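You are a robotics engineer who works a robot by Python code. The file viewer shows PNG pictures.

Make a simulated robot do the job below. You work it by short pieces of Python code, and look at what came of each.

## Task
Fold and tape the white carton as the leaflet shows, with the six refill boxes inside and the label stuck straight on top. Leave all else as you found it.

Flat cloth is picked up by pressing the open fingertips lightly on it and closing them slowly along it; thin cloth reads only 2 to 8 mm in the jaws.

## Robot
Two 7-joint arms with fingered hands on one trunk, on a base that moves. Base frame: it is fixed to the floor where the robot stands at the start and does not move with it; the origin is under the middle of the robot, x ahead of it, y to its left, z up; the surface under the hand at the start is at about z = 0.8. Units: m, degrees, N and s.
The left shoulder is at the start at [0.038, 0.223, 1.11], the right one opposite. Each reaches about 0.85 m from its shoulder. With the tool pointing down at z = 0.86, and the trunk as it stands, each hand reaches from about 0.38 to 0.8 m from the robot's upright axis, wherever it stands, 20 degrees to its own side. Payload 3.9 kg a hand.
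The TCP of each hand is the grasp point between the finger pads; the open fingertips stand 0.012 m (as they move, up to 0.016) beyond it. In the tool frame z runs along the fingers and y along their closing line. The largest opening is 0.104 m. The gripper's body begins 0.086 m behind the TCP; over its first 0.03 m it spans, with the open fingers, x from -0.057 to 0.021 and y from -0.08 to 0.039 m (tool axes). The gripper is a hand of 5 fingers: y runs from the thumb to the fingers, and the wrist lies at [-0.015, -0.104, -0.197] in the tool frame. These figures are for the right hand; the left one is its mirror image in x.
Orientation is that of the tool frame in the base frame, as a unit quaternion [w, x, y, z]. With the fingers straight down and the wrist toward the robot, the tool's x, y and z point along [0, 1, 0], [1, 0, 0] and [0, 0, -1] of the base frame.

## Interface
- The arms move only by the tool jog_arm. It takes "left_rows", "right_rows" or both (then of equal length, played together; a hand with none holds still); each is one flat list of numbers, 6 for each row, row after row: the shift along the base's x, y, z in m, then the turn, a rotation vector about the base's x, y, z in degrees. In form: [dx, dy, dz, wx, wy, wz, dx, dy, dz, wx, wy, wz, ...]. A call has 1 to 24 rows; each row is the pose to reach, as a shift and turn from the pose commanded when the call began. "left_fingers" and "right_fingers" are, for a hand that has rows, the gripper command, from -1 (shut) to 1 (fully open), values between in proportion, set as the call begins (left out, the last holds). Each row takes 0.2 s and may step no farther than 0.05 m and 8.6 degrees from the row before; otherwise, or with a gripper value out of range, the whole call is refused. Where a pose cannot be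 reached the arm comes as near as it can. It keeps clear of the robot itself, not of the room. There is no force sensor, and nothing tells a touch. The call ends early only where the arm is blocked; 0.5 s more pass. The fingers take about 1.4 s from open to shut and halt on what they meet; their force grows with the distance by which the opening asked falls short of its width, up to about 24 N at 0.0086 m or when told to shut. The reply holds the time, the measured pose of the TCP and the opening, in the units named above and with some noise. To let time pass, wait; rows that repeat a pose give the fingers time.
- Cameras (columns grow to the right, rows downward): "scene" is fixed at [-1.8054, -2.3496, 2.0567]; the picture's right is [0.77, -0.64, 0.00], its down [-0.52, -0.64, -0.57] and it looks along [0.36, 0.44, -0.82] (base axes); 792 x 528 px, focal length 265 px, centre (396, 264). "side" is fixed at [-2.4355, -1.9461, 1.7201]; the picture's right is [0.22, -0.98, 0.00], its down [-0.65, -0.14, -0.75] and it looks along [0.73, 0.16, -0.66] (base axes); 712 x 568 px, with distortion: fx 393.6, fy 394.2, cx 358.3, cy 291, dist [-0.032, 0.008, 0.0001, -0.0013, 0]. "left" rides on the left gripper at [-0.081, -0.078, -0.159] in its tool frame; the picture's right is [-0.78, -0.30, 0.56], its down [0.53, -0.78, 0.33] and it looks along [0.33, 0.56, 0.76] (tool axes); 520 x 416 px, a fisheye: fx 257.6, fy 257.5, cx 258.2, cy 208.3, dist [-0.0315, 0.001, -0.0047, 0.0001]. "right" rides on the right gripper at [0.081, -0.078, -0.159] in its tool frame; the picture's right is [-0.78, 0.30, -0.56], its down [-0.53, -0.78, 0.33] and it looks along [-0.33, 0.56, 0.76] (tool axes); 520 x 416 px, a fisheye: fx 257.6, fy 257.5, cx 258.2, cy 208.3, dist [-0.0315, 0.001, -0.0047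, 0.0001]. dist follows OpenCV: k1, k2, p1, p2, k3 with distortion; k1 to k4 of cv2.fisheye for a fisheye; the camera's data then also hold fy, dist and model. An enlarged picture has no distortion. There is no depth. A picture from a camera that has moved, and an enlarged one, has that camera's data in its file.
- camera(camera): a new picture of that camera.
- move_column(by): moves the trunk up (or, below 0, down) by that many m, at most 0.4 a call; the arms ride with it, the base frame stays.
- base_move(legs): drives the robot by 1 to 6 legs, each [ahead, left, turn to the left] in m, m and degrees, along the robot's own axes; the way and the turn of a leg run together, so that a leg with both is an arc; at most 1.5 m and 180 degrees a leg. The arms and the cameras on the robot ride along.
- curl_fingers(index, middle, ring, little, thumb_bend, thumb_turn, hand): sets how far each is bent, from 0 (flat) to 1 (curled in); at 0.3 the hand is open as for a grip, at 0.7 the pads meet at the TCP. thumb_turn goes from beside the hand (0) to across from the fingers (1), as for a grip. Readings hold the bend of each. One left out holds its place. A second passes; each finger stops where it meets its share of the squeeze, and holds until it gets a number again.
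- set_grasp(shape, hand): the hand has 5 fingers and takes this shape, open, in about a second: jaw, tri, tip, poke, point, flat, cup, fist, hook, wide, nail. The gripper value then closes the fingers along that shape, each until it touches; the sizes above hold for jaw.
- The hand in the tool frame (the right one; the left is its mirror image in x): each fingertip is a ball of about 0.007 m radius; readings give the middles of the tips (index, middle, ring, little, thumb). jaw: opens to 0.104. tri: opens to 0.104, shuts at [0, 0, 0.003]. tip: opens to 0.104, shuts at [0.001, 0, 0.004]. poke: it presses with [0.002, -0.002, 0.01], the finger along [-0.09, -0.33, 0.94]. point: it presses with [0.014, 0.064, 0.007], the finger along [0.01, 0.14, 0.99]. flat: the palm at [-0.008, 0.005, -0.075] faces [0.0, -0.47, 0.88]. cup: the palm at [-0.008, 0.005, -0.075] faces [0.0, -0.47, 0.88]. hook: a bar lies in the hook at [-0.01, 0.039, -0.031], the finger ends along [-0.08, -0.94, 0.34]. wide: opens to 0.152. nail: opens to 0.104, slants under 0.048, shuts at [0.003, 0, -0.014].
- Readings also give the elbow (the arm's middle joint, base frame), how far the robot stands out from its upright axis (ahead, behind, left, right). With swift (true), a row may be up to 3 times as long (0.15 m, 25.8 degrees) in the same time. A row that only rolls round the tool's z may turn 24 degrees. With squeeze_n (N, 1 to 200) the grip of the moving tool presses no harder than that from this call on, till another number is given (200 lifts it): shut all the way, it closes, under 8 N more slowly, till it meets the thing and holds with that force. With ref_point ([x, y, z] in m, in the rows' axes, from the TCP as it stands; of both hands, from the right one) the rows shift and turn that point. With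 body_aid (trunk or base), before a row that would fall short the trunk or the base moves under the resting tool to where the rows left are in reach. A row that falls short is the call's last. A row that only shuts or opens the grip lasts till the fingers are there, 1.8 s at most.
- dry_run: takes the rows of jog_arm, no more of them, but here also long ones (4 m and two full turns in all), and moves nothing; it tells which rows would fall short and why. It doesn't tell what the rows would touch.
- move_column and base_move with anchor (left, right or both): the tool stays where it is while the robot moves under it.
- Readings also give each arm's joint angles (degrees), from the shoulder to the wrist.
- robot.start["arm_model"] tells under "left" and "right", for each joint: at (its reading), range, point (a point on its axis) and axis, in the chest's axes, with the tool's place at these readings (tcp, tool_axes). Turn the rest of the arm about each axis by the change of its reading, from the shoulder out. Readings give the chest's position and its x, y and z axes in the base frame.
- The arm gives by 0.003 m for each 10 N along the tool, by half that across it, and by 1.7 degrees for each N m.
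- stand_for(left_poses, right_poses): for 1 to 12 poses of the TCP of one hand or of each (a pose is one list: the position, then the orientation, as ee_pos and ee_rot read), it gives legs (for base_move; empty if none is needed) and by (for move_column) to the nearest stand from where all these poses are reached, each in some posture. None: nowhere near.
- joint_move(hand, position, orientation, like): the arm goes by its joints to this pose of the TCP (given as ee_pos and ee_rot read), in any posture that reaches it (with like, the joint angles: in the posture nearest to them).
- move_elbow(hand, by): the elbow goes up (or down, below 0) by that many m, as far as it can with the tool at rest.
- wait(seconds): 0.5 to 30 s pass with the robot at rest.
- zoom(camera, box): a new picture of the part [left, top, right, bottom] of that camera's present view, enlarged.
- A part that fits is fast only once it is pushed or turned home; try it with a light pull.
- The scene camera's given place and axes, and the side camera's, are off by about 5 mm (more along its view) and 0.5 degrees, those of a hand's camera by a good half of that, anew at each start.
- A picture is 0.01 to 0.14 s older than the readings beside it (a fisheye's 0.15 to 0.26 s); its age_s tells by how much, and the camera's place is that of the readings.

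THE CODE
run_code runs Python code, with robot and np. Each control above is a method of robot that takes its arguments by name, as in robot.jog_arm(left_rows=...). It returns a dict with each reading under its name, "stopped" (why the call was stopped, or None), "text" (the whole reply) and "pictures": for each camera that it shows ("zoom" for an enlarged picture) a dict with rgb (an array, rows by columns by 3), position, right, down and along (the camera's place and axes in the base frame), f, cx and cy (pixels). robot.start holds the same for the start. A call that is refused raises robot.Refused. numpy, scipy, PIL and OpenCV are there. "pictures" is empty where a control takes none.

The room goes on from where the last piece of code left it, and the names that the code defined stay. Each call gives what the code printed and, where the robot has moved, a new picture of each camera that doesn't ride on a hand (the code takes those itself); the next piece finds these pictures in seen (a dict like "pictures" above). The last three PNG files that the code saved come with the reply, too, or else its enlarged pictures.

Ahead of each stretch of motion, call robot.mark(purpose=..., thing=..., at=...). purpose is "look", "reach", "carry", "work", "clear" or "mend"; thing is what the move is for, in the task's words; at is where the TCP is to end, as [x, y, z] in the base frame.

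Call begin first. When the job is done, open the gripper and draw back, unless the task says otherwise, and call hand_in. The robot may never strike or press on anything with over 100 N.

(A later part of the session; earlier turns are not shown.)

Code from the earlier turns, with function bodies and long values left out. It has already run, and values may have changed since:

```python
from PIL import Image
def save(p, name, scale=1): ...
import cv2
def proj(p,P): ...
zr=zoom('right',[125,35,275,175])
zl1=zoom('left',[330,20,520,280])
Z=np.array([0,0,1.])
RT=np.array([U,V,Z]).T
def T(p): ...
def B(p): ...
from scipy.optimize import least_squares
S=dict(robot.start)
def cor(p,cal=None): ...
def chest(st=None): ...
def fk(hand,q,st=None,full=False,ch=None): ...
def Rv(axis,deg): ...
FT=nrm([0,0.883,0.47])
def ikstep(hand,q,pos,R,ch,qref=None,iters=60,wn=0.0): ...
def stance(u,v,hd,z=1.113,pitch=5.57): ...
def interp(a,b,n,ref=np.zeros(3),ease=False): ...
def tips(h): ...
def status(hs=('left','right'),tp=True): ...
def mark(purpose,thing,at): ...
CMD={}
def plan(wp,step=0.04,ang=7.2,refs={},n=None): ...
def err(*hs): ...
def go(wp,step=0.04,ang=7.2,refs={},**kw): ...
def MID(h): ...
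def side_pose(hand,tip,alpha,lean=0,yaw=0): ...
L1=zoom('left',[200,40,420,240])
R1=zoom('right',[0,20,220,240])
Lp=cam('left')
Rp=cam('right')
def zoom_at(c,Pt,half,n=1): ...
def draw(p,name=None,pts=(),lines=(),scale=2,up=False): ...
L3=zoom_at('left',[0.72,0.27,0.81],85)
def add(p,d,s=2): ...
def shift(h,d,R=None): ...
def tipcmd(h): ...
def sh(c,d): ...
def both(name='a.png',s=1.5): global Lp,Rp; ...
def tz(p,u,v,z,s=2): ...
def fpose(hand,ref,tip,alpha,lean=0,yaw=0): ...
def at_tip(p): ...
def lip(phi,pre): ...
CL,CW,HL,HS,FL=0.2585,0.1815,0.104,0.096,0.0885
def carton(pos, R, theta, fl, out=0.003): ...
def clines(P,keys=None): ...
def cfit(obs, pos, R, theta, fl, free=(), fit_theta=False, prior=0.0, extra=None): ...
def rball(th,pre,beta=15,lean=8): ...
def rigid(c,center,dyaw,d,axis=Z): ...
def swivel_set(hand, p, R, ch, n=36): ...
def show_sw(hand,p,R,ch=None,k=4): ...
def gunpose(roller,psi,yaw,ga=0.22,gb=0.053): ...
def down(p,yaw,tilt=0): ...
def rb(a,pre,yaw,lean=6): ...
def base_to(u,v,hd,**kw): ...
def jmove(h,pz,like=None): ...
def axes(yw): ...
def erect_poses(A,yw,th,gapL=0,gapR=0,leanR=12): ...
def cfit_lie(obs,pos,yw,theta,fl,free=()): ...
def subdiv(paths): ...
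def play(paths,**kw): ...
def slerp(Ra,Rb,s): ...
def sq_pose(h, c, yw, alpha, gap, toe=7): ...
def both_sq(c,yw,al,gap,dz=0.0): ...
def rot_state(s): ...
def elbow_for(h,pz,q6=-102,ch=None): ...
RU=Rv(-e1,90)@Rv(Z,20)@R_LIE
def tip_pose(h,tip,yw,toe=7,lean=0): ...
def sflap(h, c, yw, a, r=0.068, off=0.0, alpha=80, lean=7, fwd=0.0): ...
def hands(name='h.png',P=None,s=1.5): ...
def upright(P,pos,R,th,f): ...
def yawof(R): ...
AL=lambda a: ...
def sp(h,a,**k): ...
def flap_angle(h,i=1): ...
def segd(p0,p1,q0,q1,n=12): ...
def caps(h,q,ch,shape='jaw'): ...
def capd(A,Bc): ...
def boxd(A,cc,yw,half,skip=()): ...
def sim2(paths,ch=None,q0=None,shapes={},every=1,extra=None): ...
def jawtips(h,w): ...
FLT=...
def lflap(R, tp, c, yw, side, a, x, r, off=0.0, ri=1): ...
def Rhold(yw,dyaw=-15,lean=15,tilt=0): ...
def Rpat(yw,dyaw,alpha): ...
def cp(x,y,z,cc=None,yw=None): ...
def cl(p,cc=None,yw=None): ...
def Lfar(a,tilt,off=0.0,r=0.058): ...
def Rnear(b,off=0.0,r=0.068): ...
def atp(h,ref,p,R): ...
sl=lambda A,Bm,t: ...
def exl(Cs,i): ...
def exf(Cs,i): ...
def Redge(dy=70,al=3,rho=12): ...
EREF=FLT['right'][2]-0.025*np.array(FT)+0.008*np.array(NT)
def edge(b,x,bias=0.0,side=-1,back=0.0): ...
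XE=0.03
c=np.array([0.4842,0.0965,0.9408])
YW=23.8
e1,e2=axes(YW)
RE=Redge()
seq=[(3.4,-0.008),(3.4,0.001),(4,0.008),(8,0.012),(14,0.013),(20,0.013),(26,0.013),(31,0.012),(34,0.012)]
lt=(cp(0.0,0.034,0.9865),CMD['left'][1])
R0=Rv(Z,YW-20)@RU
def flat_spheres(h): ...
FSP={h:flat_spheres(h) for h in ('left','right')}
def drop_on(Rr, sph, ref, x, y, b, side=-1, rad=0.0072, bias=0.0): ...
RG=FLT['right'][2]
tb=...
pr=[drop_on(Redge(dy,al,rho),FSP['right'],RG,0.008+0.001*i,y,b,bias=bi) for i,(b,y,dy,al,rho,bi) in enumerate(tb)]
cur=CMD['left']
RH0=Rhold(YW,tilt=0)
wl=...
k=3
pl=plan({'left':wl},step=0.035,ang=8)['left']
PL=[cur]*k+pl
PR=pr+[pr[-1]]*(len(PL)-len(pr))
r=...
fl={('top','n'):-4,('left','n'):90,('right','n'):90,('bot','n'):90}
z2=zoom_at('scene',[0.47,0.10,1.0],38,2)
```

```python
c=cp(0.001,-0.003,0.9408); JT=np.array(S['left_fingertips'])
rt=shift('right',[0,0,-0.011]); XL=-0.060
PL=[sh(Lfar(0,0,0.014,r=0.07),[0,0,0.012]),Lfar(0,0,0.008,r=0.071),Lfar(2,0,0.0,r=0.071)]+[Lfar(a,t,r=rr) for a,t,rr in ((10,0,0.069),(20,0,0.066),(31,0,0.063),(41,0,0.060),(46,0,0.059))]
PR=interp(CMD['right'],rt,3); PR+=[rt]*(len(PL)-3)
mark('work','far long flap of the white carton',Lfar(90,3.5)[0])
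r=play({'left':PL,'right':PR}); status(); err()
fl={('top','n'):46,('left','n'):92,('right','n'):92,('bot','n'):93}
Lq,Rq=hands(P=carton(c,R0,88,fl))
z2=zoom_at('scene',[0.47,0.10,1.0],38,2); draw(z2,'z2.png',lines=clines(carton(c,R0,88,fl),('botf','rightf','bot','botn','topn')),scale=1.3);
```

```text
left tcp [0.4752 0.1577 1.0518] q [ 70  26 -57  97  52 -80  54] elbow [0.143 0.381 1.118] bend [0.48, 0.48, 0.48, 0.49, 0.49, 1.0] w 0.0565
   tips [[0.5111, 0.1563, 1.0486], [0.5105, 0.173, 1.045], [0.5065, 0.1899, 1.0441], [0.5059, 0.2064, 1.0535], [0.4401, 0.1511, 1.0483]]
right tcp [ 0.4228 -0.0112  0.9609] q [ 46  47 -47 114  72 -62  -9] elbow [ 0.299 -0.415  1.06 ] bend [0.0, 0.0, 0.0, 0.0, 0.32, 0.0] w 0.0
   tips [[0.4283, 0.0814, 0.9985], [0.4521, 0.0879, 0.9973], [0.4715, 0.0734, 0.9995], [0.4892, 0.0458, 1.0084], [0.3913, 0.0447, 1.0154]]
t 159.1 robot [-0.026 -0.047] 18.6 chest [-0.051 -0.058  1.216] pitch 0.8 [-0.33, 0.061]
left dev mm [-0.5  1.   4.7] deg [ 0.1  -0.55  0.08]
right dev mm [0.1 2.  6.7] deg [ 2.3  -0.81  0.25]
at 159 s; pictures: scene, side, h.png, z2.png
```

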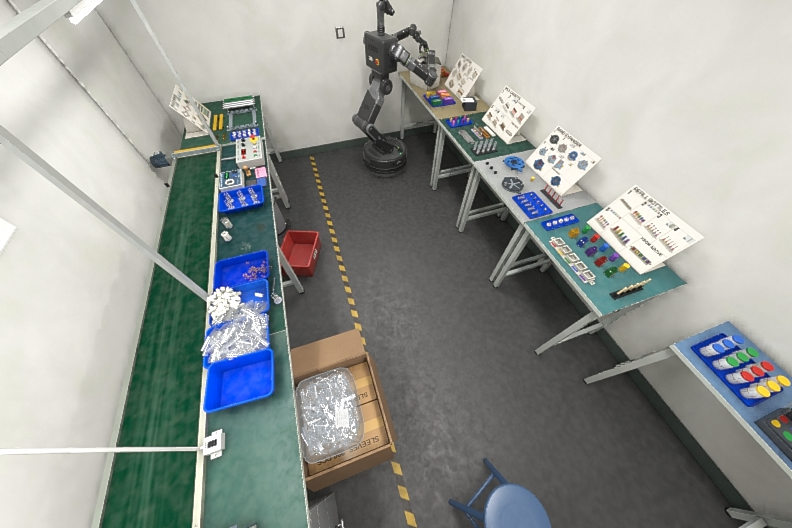

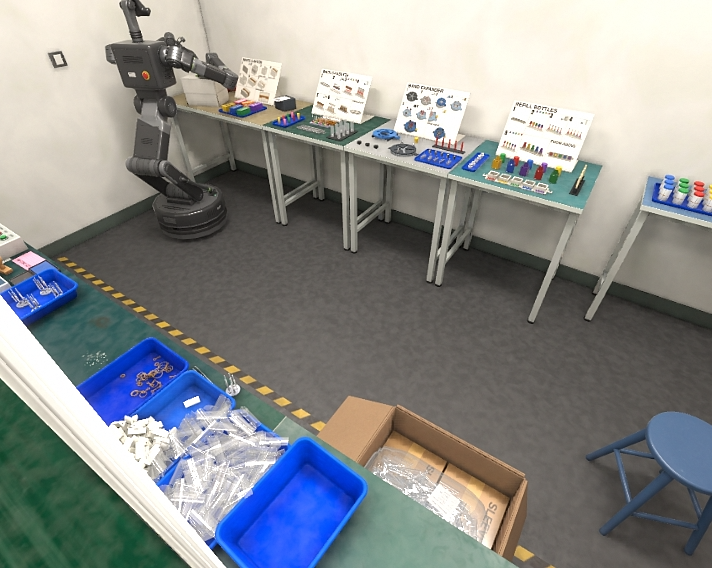

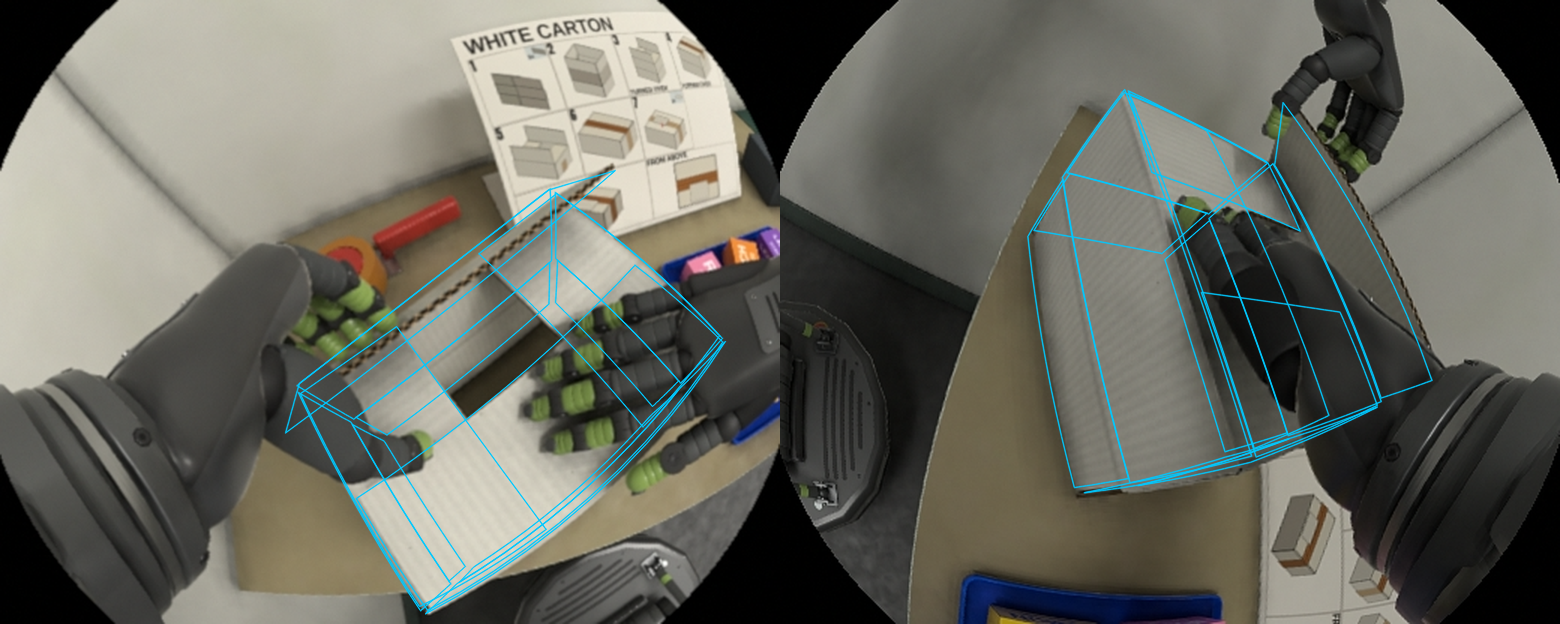

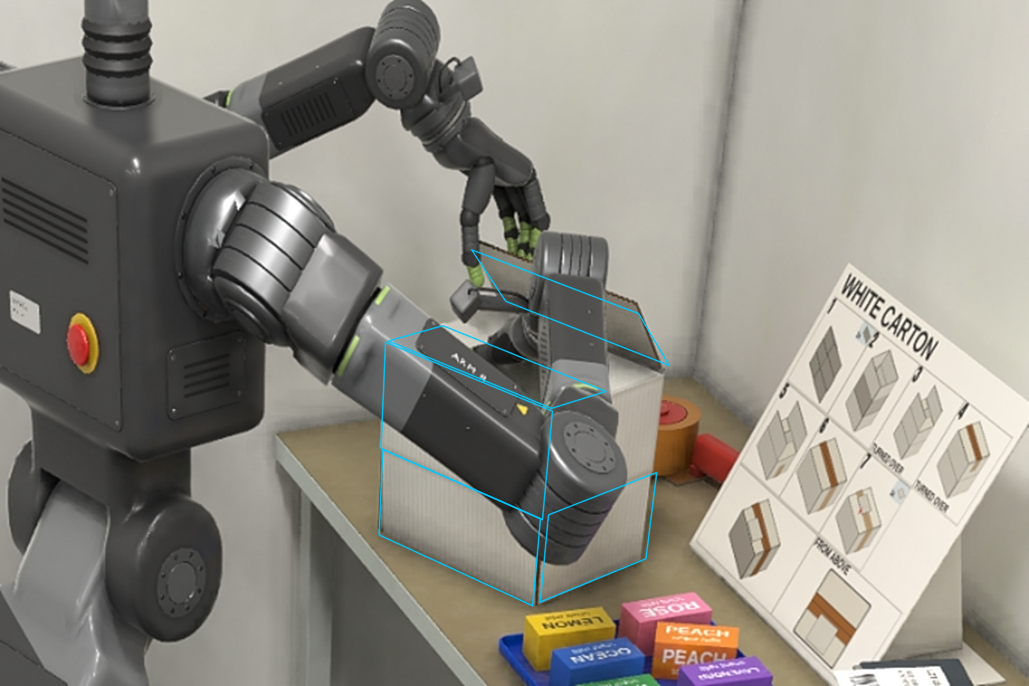

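```python
PL=[Lfar(a,t,r=rr) for a,t,rr in ((53,0,0.058),(63,0.5,0.057),(73,1.5,0.056),(82,2.5,0.056),(89,3.2,0.056),(92.5,3.5,0.056))]
mark('work','far long flap of the white carton',PL[-1][0])
r=play({'left':PL}); status(); err(); print(cl(tips('left')).round(4))
fl={('top','n'):90,('left','n'):92,('right','n'):92,('bot','n'):93}
Lq,Rq=hands(P=carton(c,R0,88,fl))
z2=zoom_at('scene',[0.47,0.10,1.0],38,2); save(z2,'z2.png',1.3);
```

```text
left tcp [0.4557 0.1474 1.0091] q [ 64  29 -61 104  44 -75  60] elbow [0.12  0.392 1.092] bend [0.49, 0.48, 0.48, 0.49, 0.49, 1.0] w 0.0546
   tips [[0.4899, 0.1469, 1.0084], [0.4894, 0.163, 1.0049], [0.4862, 0.1798, 1.0046], [0.4858, 0.1964, 1.0129], [0.4209, 0.1405, 1.0036]]
right tcp [ 0.4228 -0.0109  0.9614] q [ 46  47 -47 114  72 -62  -9] elbow [ 0.302 -0.415  1.059] bend [0.0, 0.0, 0.0, 0.0, 0.32, 0.0] w 0.0
   tips [[0.4282, 0.0807, 0.999], [0.4515, 0.0868, 0.9968], [0.4714, 0.0745, 0.9993], [0.4891, 0.0461, 1.0089], [0.3912, 0.0451, 1.0157]]
t 160.9 robot [-0.026 -0.047] 18.6 chest [-0.053 -0.057  1.216] pitch 0.8 [-0.33, 0.061]
left dev mm [-1.8 -0.7  4.3] deg [ 0.1  -0.38 -0.24]
right dev mm [0.1 2.2 7.2] deg [ 2.2  -0.94  0.25]
[[-0.0448  0.0285  1.0084]
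 [-0.0598  0.0346  1.0049]
 [-0.0764  0.0385  1.0046]
 [-0.0918  0.0447  1.0129]
 [-0.0668 -0.0371  1.0036]]
at 161 s; pictures: scene, side, h.png, z2.png
```

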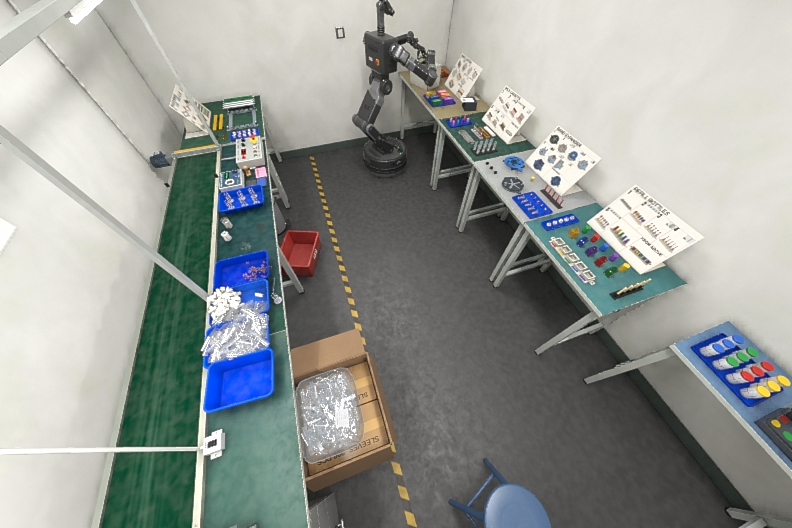

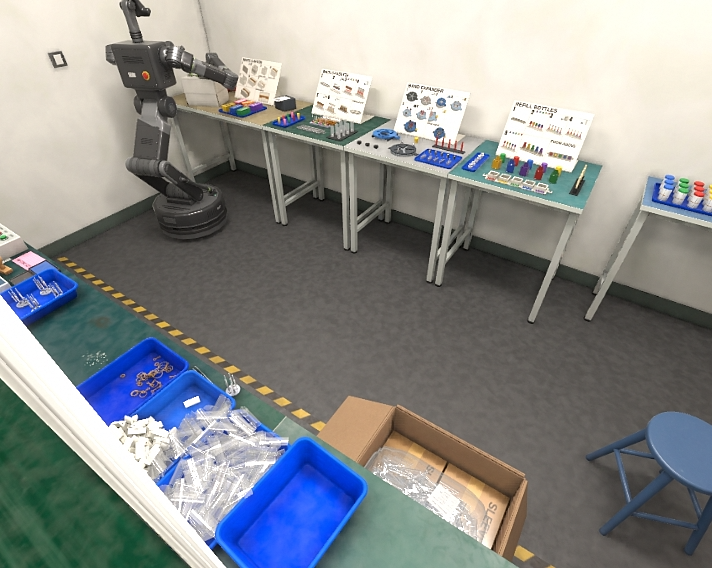

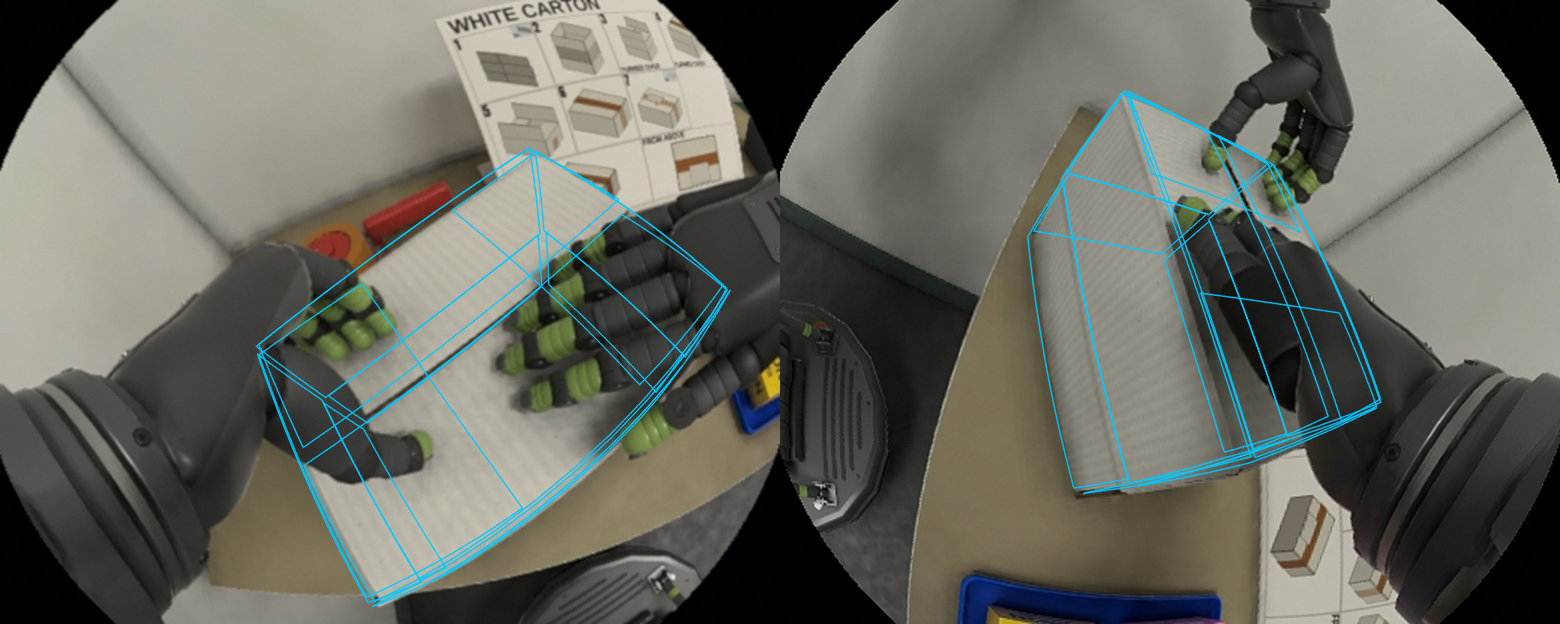

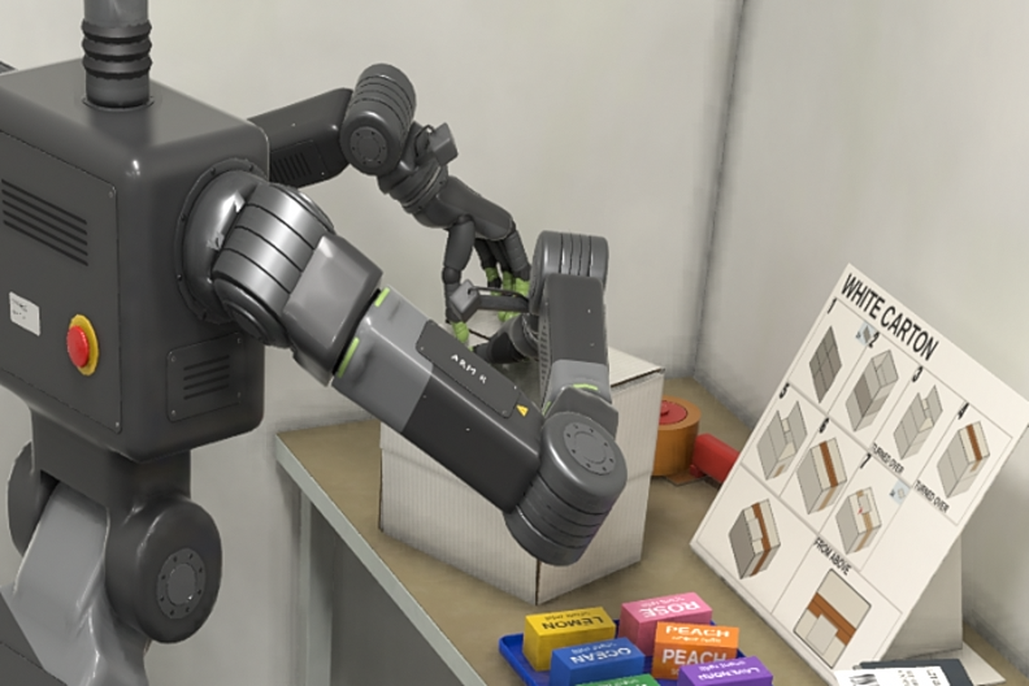

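```python
gL=zoom_at('left',[0.775,0.15,0.83],70,2); save(gL,'h.png',1.6)
gS=zoom_at('scene',[0.76,0.2,0.83],12,4); save(gS,'z2.png',1.2)
gD=zoom_at('side',[0.76,0.17,0.83],16,4); save(gD,'z.png',1.2)
print(gL['rgb'].shape,gS['rgb'].shape,gD['rgb'].shape)
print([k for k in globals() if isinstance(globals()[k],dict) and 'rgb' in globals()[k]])
```

```text
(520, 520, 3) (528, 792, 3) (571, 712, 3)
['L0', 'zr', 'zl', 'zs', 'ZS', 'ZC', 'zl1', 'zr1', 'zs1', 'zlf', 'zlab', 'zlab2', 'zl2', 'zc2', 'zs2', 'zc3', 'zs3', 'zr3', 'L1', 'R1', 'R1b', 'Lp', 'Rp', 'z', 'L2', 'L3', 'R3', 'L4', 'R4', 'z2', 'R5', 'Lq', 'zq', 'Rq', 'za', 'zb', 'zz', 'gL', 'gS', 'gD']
at 161 s; pictures: h.png, z2.png, z.png
```

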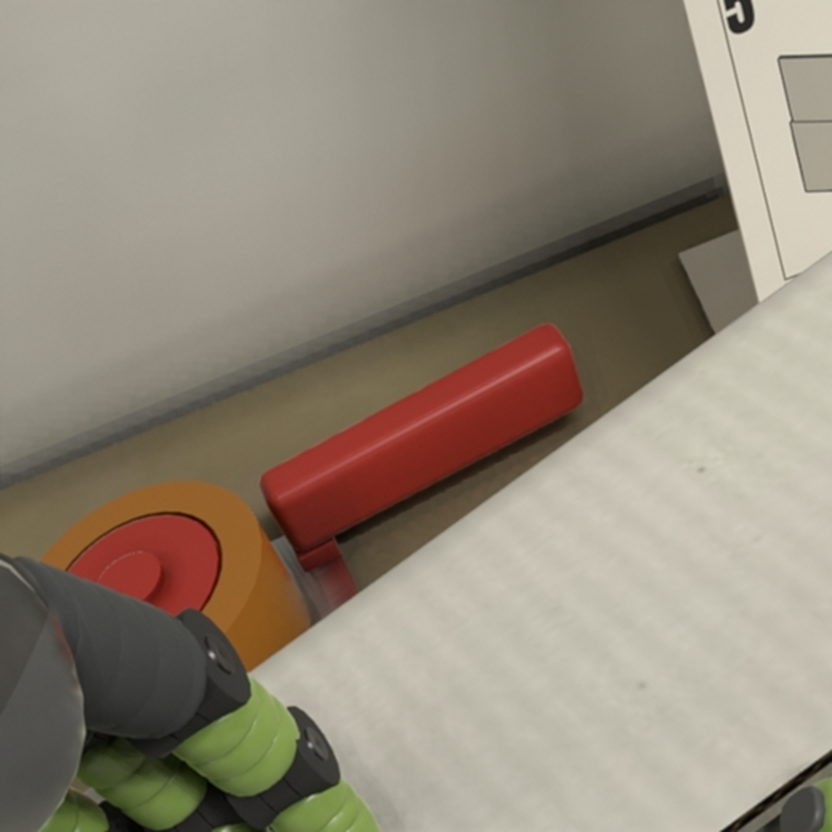

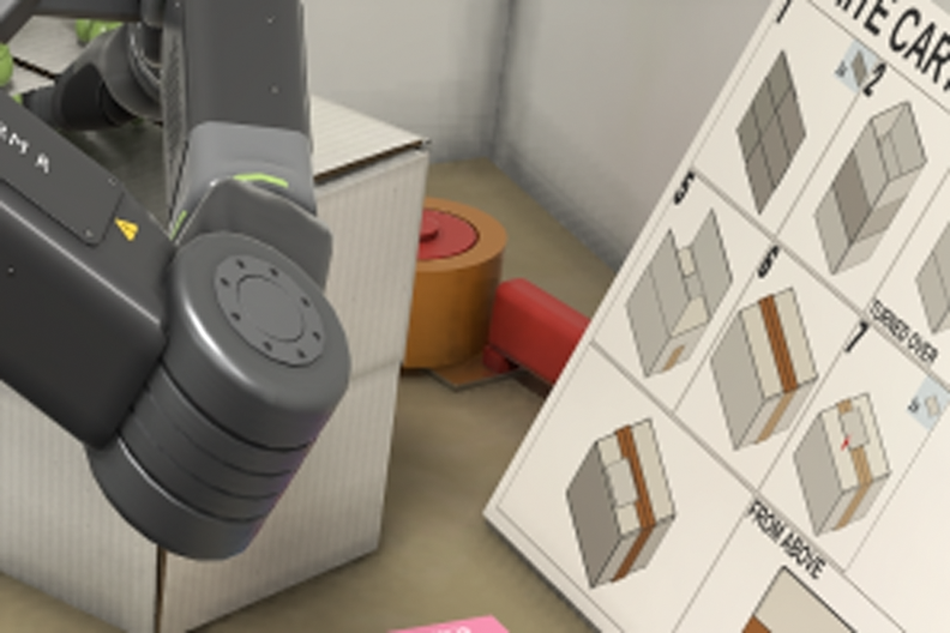

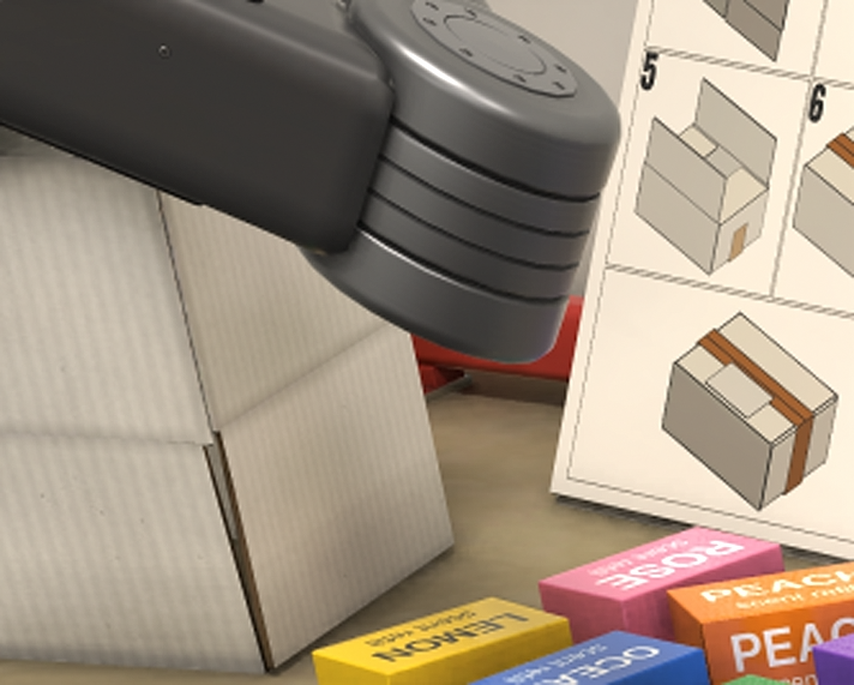

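```python
names=['L0','zl','zl1','zlf','zl2','L1','R1','R1b','Lp','Rp','L2','L3','R3','L4','R4','R5','zq','zr','zr1','zr3','ZS','ZC']
tiles=[]
for n in names:
    p=globals()[n]; uv=proj(cor(p),B([0.77,0.2,0.83])); H,W=p['rgb'].shape[:2]
    d=(B([0.77,0.2,0.83])-np.array(p['position']))@np.array(p['along'])
    if d>0 and 0<uv[0]<W and 0<uv[1]<H:
        im=Image.fromarray(np.asarray(p['rgb']).astype(np.uint8)).resize((390,312)); im=np.array(im); cv2.putText(im,n,(5,20),0,0.7,(255,255,0),2); tiles.append(im); print(n,uv.round(),T(p['position']).round(2))
while len(tiles)%4: tiles.append(np.zeros_like(tiles[0]))
Image.fromarray(np.vstack([np.hstack(tiles[i:i+4]) for i in range(0,len(tiles),4)])).save('h.png')
```

```text
L0 [377.   1.] [0.31 0.31 1.05]
zl [308. 168.] [0.31 0.31 1.05]
zl1 [240. 176.] [0.31 0.31 1.05]
zlf [ 12. 392.] [-1.6  -2.68  1.72]
L1 [209. 228.] [0.38 0.17 1.15]
R1 [313. 351.] [ 0.48 -0.09  1.27]
Lp [420. 119.] [0.5  0.39 1.07]
Rp [ 84. 194.] [ 0.5  -0.18  1.07]
L3 [173. 436.] [0.5  0.39 1.07]
zq [609. 197.] [-0.86 -2.83  2.06]
zr [323. 372.] [0.46 0.06 1.17]
zr1 [233. 216.] [0.46 0.06 1.17]
ZS [292. 276.] [-1.6  -2.68  1.72]
ZC [380. 204.] [-0.86 -2.83  2.06]
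at 161 s; pictures: h.png
```

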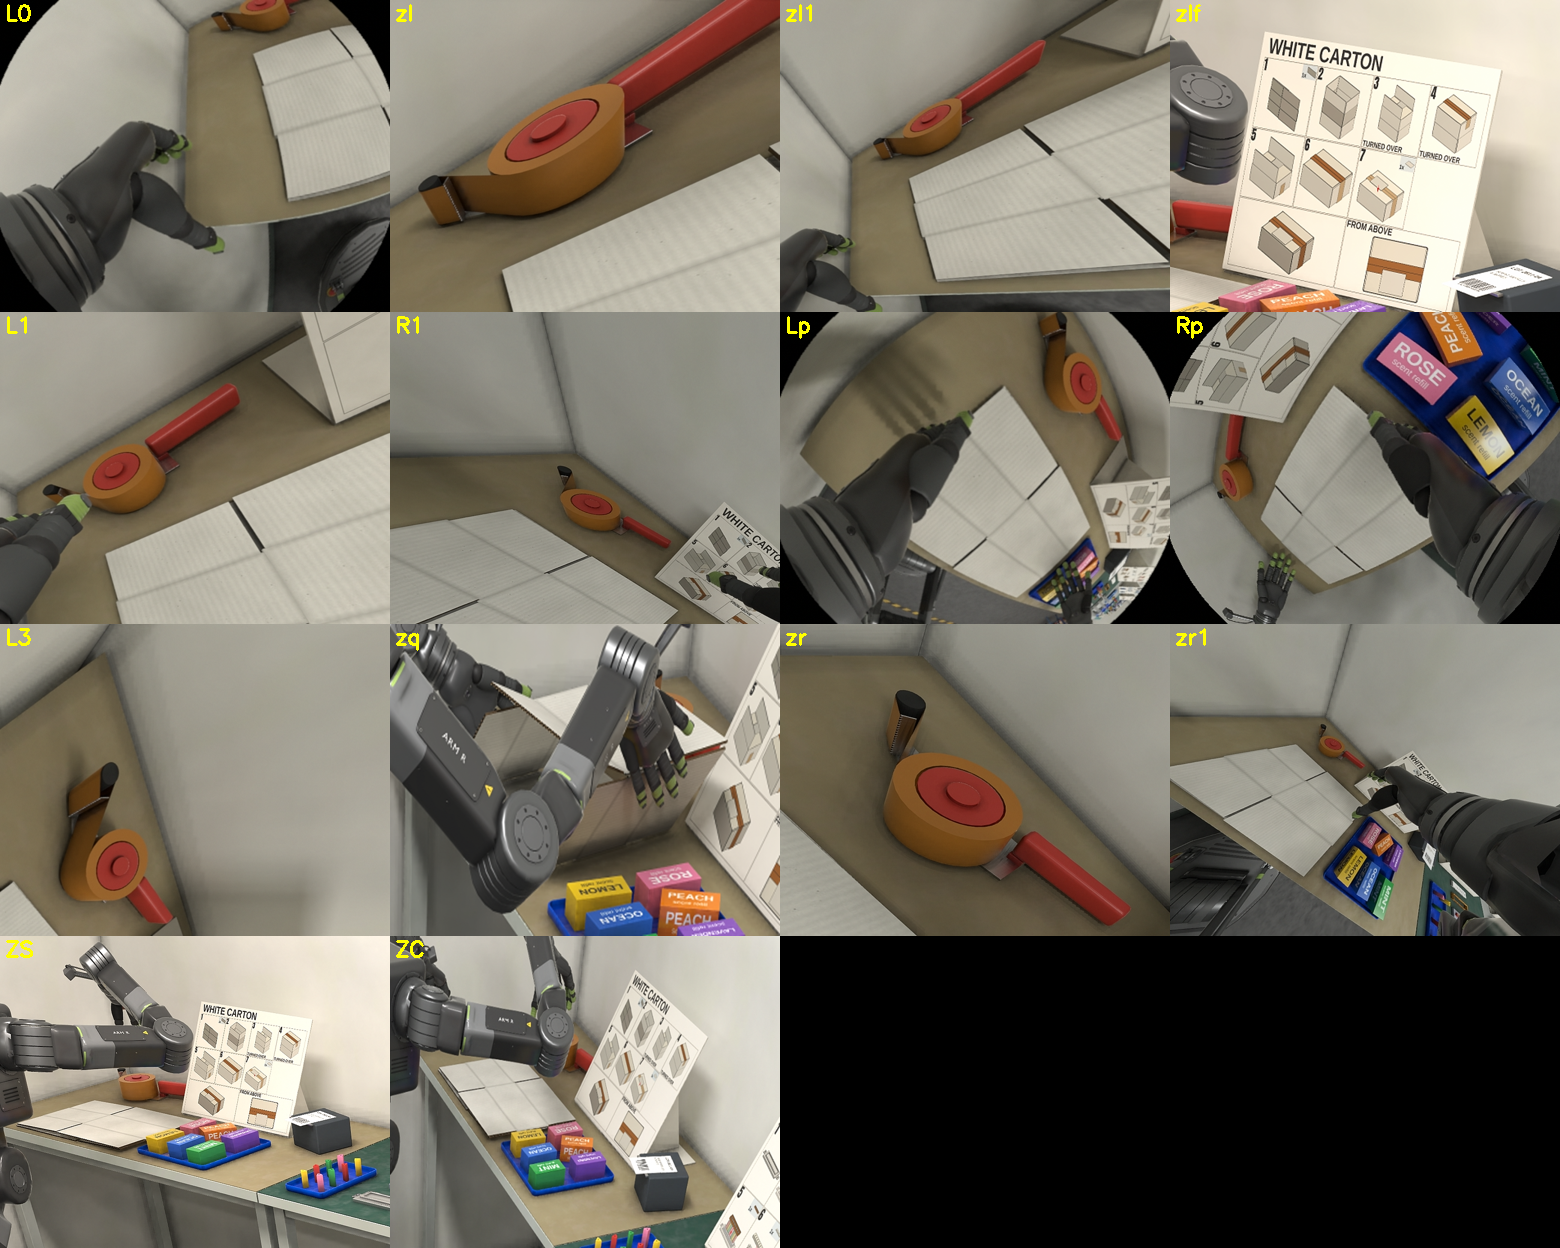

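```python
def redmask(p):
    im=np.asarray(p['rgb']).astype(float); r,g,b=im[...,0],im[...,1],im[...,2]
    return ((r>1.9*g)&(r>1.9*b)&(g<1.6*b+8)&(r>45)).astype(np.uint8)
sph=np.array([[np.cos(a)*np.cos(e),np.sin(a)*np.cos(e),np.sin(e)] for a in np.radians(np.arange(0,360,30)) for e in np.radians([-60,-30,0,30,60])]+[[0,0,1],[0,0,-1]])
def hbox(x,rr=0.004):
    cx,cy,cz,yw,L,W,H=x[:7]; Rm=Rv(Z,yw)
    cs=np.array([[sx*(W/2-rr),sy*(L/2-rr),sz*(H/2-rr)] for sx in(-1,1) for sy in np.linspace(-1,1,5) for sz in(-1,1)])
    return ((cs[:,None]+rr*sph[None]).reshape(-1,3))@Rm.T+[cx,cy,cz]
def hull(p,x): return cv2.convexHull(proj(p,B(hbox(x))).astype(np.float32))
x0=np.array([0.775,0.13,0.829,11.3,0.125,0.024,0.034]); views=[zl1,L1,zr,gL,R1,Rp,Lp,gS]; cv_=[cor(p) for p in views]; CT=[]
for p,q in zip(views,cv_):
    m=redmask(p); n,lab=cv2.connectedComponents(m); uv=proj(q,B([0.775,0.15,0.83])); ys,xs=np.nonzero(lab); k=lab[ys,xs][np.argmin((xs-uv[0])**2+(ys-uv[1])**2)]
    ct=max(cv2.findContours((lab==k).astype(np.uint8),cv2.RETR_EXTERNAL,cv2.CHAIN_APPROX_NONE)[0],key=len)[:,0].astype(float); CT.append(ct[::max(1,len(ct)//60)])
def res(x):
    out=[]
    for i,(q,ct) in enumerate(zip(cv_,CT)):
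        h=hull(q,x); sc=np.linalg.norm(B(x[:3])-np.array(q['position']))/q['f']*1000
        out+=[(cv2.pointPolygonTest(h,(float(u),float(v)),True)-0.4)*sc for u,v in ct]
    return np.array(out)
r=least_squares(res,x0,loss='cauchy',f_scale=1.0,x_scale=[.01,.01,.01,3,.01,.01,.01],diff_step=None,jac=lambda x:np.array([(res(x+d)-res(x-d))/(2*d.sum()) for d in np.diag([2e-4,2e-4,2e-4,0.1,2e-4,2e-4,2e-4])]).T)
HX=r.x; print(HX.round(4),np.median(np.abs(r.fun)))
tiles=[]
for p,q in zip(views,cv_):
    im=np.asarray(p['rgb']).astype(np.uint8).copy(); h=hull(q,HX); uv=h[:,0]; cx,cy=uv.mean(0); hw=max(np.ptp(uv[:,0]),np.ptp(uv[:,1]))*0.7; s=390/(2*hw)
    M=np.array([[s,0,-(cx-hw)*s],[0,s,-(cy-hw)*s]]); im=cv2.warpAffine(im,M,(390,390),flags=cv2.INTER_CUBIC); cv2.polylines(im,[np.round((uv*s+M[:,2])*8).astype(np.int32)],True,(0,255,255),1,cv2.LINE_AA,3); tiles.append(im)
Image.fromarray(np.vstack([np.hstack(tiles[:4]),np.hstack(tiles[4:])])).save('h.png')
Image.fromarray(np.hstack([np.array(Image.fromarray(np.asarray(p['rgb']).astype(np.uint8)).resize((780,780*p['rgb'].shape[0]//p['rgb'].shape[1]),Image.LANCZOS))[:600] for p in (zr,L3)])).save('z.png')
```

```text
[ 0.7873  0.1434  0.8305 11.0198  0.1278  0.0194  0.0324] 0.8991399707768026
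at 161 s; pictures: h.png, z.png
```

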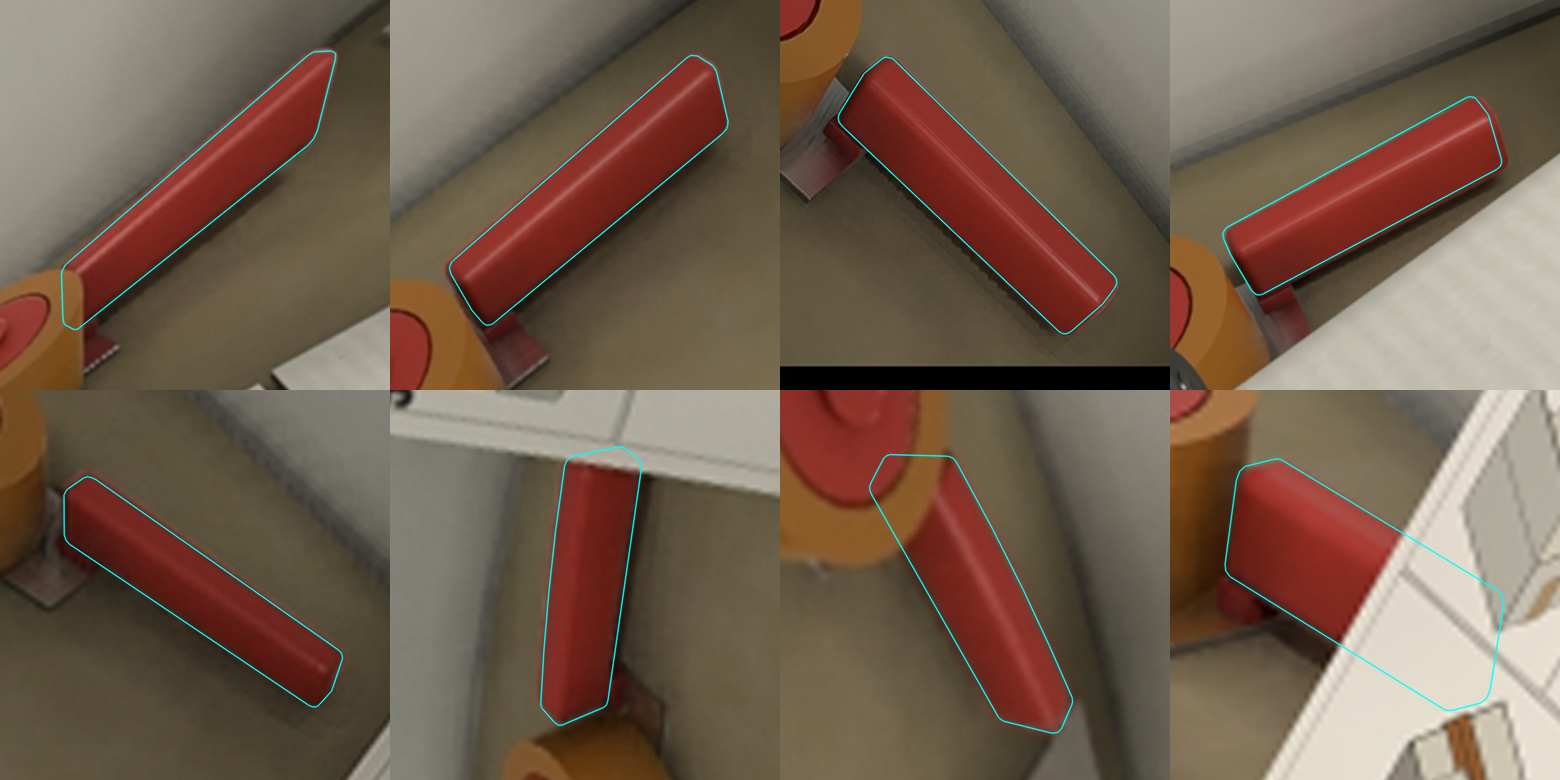

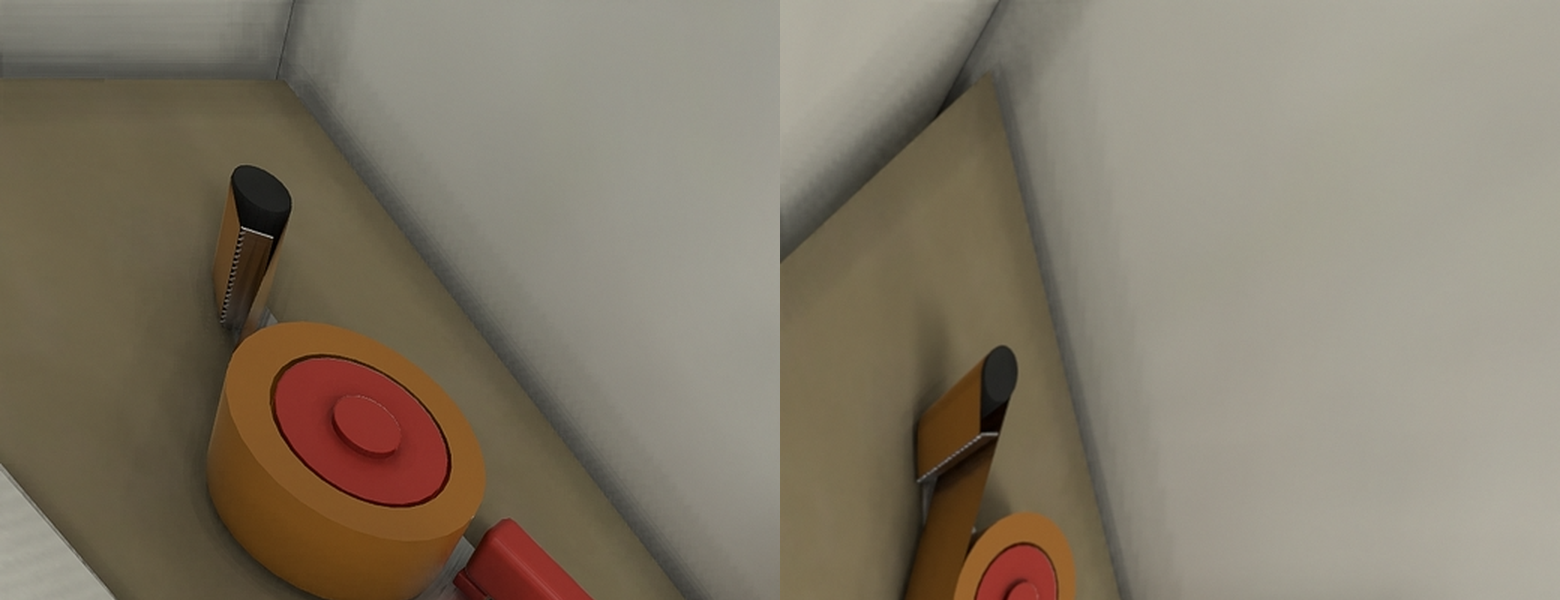

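```python
GA=Rv(Z,HX[3])@np.array([0,1.,0]); GB=Rv(Z,HX[3])@np.array([-1.,0,0]); HC=HX[:3].copy()
G0=(HC.copy(),np.array([GA,GB,Z]).T)   # gun frame: a to the roller, b to the blade, c up
def ggrip(a=0.044,lean=8,z=0.8265):
    p=HC+a*GA; p[2]=z; return p,Rv(-GB,lean)@down([0,0,0],HX[3])[1]
gp=ggrip(); print('wrist',(gp[0]+gp[1]@np.array([-0.015,-0.104,-0.197])).round(3),'tips z',(gp[0]+jawtips('right',0.02)@gp[1].T)[:,2].round(4))
def stn(u,v,hd,z=1.216,pitch=0.85):
    return stance(u-0.026*np.cos(np.radians(hd)),v-0.026*np.sin(np.radians(hd)),hd,z,pitch)
def ikpath(h,q,poses,chs):
    for (p,Rr),ch in zip(poses,chs): q,e=ikstep(h,q,B(p),RT@Rr,ch)
    return q,e
HALF=np.array([CL/2+0.003,CW/2+0.003,0.098]); CB=lambda: np.array([c[0],c[1],0.898])
hover=(gp[0]+np.array([-0.2,-0.2,0.25]),Rv(Z,20)@gp[1]); s0=np.array([-0.026,-0.047,18.6])
ql0=np.array(S['left_joint angles']); qr0,_=ikpath('right',np.array(S['right_joint angles']),interp(CMD['right'],hover,10),[chest()]*10)
for u,v,hd in [(0.10,-0.03,20),(0.08,-0.02,30),(0.06,-0.02,38),(0.04,-0.02,45),(0.06,-0.047,45),(0.02,-0.02,55),(0.0,0.0,55),(0.05,0.0,45),(0.08,-0.047,38)]:
    chs=[stn(*(s0+(np.array([u,v,hd])-s0)*t)) for t in np.linspace(0.1,1,10)]
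    ql,el=ikpath('left',ql0,[CMD['left']]*10,chs); qr,er=ikpath('right',qr0,interp(hover,gp,10),chs)
    Cl=caps('left',ql,chs[-1]); Cr=caps('right',qr,chs[-1])
    print((u,v,hd),'L',ql.round().astype(int),Cl['elbow'][0].round(2),'R',qr.round().astype(int),'e%.3f'%er,Cr['elbow'][0].round(2),capd(Cl,Cr),boxd(Cr,CB(),YW,HALF))
```

```text
wrist [0.685 0.125 1.019] tips z [0.8217 0.8192 0.8209 0.832  0.8219]
(0.1, -0.03, 20) L [ 58  38 -61 131  40 -85  73] [0.19 0.44 1.08] R [ 71 -13 -67   5  42 -38  41] e0.019 [ 0.44 -0.05  1.12] (np.float64(0.073), 'cam', 'elbow') (0.004, 'fore')
(0.08, -0.02, 30) L [ 62  24 -65 119  41 -82  66] [0.16 0.42 1.08] R [ 63   8 -54  31  29 -49  49] e0.000 [ 0.47 -0.08  1.08] (np.float64(0.103), 'fing', 'fore') (0.0, 'fore')
(0.06, -0.02, 38) L [ 65  14 -68 108  43 -77  60] [0.13 0.39 1.08] R [ 59  20 -51  41  29 -52  51] e0.000 [ 0.48 -0.1   1.06] (np.float64(0.109), 'fing', 'fore') (-0.004, 'fore')
(0.04, -0.02, 45) L [ 67   4 -70  98  45 -73  54] [0.1  0.36 1.09] R [ 56  30 -48  47  31 -53  52] e0.000 [ 0.49 -0.1   1.06] (np.float64(0.11), 'fing', 'fore') (-0.006, 'fore')
(0.06, -0.047, 45) L [ 66  10 -68 102  47 -73  52] [0.1  0.36 1.09] R [ 56  27 -49  48  28 -55  56] e0.000 [ 0.5  -0.11  1.06] (np.float64(0.116), 'fing', 'fore') (-0.006, 'fore')
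(0.02, -0.02, 55) L [ 69  -9 -72  84  49 -68  45] [0.07 0.32 1.1 ] R [ 48  45 -43  55  34 -54  56] e0.000 [ 0.5  -0.11  1.06] (np.float64(0.114), 'fing', 'fore') (-0.005, 'fore')
(0.0, 0.0, 55) L [ 69 -14 -72  79  48 -67  46] [0.07 0.32 1.11] R [ 48  46 -42  52  37 -51  51] e0.000 [ 0.48 -0.09  1.07] (np.float64(0.107), 'fing', 'fore') (-0.004, 'fore')
(0.05, 0.0, 45) L [ 66   3 -71 101  43 -75  57] [0.11 0.38 1.09] R [ 52  35 -47  55  30 -56  55] e0.000 [ 0.5  -0.11  1.05] (np.float64(0.115), 'fing', 'fore') (-0.009, 'fore')
(0.08, -0.047, 38) L [ 64  19 -66 112  45 -77  58] [0.12 0.38 1.08] R [ 60  17 -52  42  27 -54  55] e0.000 [ 0.5  -0.11  1.06] (np.float64(0.114), 'fing', 'fore') (-0.005, 'fore')
at 161 s; pictures: none, as the robot has not moved
```

```python
def swiv(h,q,pz,ch,n=12,dq=0.12):
    # walk along the arm's self-motion; returns joint sets
    out=[]
    for sg in (-1,1):
        qq=np.array(q,float); prev=None
        for i in range(n):
            p,Rt,Pj,AX=fk(h,qq,full=True,ch=ch); J=np.vstack([np.cross(AX,p-Pj).T,0.25*AX.T]); v=np.linalg.svd(J)[2][-1]
            if prev is None: v=v*np.sign(v[2])*sg
            elif v@prev<0: v=-v
            prev=v; qq,e=ikstep(h,qq+np.degrees(v*dq),B(pz[0]),RT@pz[1],ch)
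            if e>2e-3: break
            out.append((sg*(i+1),qq.copy()))
    return [x[1] for x in sorted(out+[(0,np.array(q))],key=lambda t:t[0])]
for st,lean in (((0.04,-0.02,45),8),((0.04,-0.02,45),16),((0.06,-0.02,45),10)):
    ch=stn(*st); gp=ggrip(lean=lean); chs=[stn(*(s0+(np.array(st)-s0)*t)) for t in np.linspace(0.1,1,10)]
    ql,el=ikpath('left',ql0,[CMD['left']]*10,chs); qr,er=ikpath('right',qr0,interp(hover,gp,10),chs); Cl=caps('left',ql,ch); print(st,lean)
    for qq in swiv('right',qr,gp,ch,n=8,dq=0.2)[::2]:
        Cr=caps('right',qq,ch); print('  ',qq.round().astype(int),Cr['elbow'][0].round(3),capd(Cl,Cr),boxd(Cr,CB(),YW,HALF))
```

```text
(0.04, -0.02, 45) 8
   [  82   33 -119   47   71  -34   75] [ 0.519 -0.085  1.163] (np.float64(0.118), 'fing', 'fore') (0.03, 'fore')
   [  75   35 -102   47   61  -40   70] [ 0.517 -0.098  1.138] (np.float64(0.119), 'fing', 'fore') (0.022, 'fore')
   [ 69  35 -84  47  51 -45  65] [ 0.511 -0.106  1.112] (np.float64(0.118), 'fing', 'fore') (0.013, 'fore')
   [ 62  33 -66  47  41 -49  59] [ 0.501 -0.107  1.085] (np.float64(0.115), 'fing', 'fore') (0.004, 'fore')
   [ 56  30 -48  47  31 -53  52] [ 0.488 -0.102  1.06 ] (np.float64(0.11), 'fing', 'fore') (-0.006, 'fore')
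   [ 51  25 -31  47  20 -56  45] [ 0.471 -0.089  1.038] (np.float64(0.103), 'fing', 'fore') (-0.017, 'elbow')
   [ 49  19 -14  47   9 -58  37] [ 0.452 -0.069  1.022] (np.float64(0.093), 'fing', 'fore') (-0.043, 'elbow')
   [ 48  13   3  47  -3 -58  28] [ 0.433 -0.044  1.014] (np.float64(0.08), 'fing', 'fore') (-0.051, 'elbow')
   [ 49   6  19  47 -15 -57  20] [ 0.416 -0.016  1.015] (np.float64(0.064), 'fing', 'fore') (-0.048, 'elbow')
(0.04, -0.02, 45) 16
   [  80   37 -116   50   70  -28   77] [ 0.524 -0.109  1.157] (np.float64(0.135), 'fing', 'fore') (0.021, 'fore')
   [ 73  39 -98  50  61 -33  72] [ 0.52  -0.122  1.131] (np.float64(0.136), 'fing', 'fore') (0.012, 'fore')
   [ 65  38 -79  50  53 -39  66] [ 0.512 -0.129  1.104] (np.float64(0.135), 'fing', 'fore') (0.004, 'fore')
   [ 58  36 -61  50  44 -44  59] [ 0.501 -0.129  1.077] (np.float64(0.133), 'fing', 'fore') (-0.006, 'fore')
   [ 52  33 -44  50  35 -48  52] [ 0.486 -0.122  1.05 ] (np.float64(0.129), 'fing', 'fore') (-0.014, 'fore')
   [ 48  27 -26  50  25 -52  44] [ 0.468 -0.107  1.027] (np.float64(0.122), 'fing', 'fore') (-0.023, 'fore')
   [ 45  20  -9  50  15 -54  35] [ 0.448 -0.085  1.011] (np.float64(0.112), 'fing', 'fore') (-0.045, 'elbow')
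   [ 45  13   7  50   4 -56  25] [ 0.429 -0.056  1.003] (np.float64(0.098), 'fing', 'fore') (-0.053, 'elbow')
   [ 47   6  23  50  -6 -55  16] [ 0.413 -0.025  1.006] (np.float64(0.081), 'fing', 'fore') (-0.05, 'elbow')
(0.06, -0.02, 45) 10
   [  83   36 -118   55   63  -35   84] [ 0.545 -0.104  1.168] (np.float64(0.128), 'fing', 'fore') (0.032, 'fore')
   [  75   38 -100   55   55  -41   78] [ 0.542 -0.119  1.139] (np.float64(0.129), 'fing', 'fore') (0.023, 'fore')
   [ 67  38 -82  55  47 -46  71] [ 0.534 -0.128  1.109] (np.float64(0.128), 'fing', 'fore') (0.013, 'fore')
   [ 59  37 -65  55  39 -51  65] [ 0.522 -0.129  1.079] (np.float64(0.126), 'fing', 'fore') (0.001, 'fore')
   [ 52  33 -47  55  30 -55  57] [ 0.506 -0.123  1.05 ] (np.float64(0.121), 'fing', 'fore') (-0.011, 'fore')
   [ 47  27 -30  55  20 -58  49] [ 0.485 -0.109  1.023] (np.float64(0.115), 'fing', 'fore') (-0.021, 'fore')
   [ 44  20 -13  55  10 -61  39] [ 0.463 -0.086  1.004] (np.float64(0.104), 'fing', 'fore') (-0.044, 'elbow')
   [ 43  12   2  55  -1 -61  30] [ 0.439 -0.056  0.993] (np.float64(0.09), 'fing', 'fore') (-0.064, 'elbow')
   [ 45   5  18  55 -12 -60  20] [ 0.419 -0.023  0.994] (np.float64(0.072), 'fing', 'fore') (-0.059, 'elbow')
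at 161 s; pictures: none, as the robot has not moved
```

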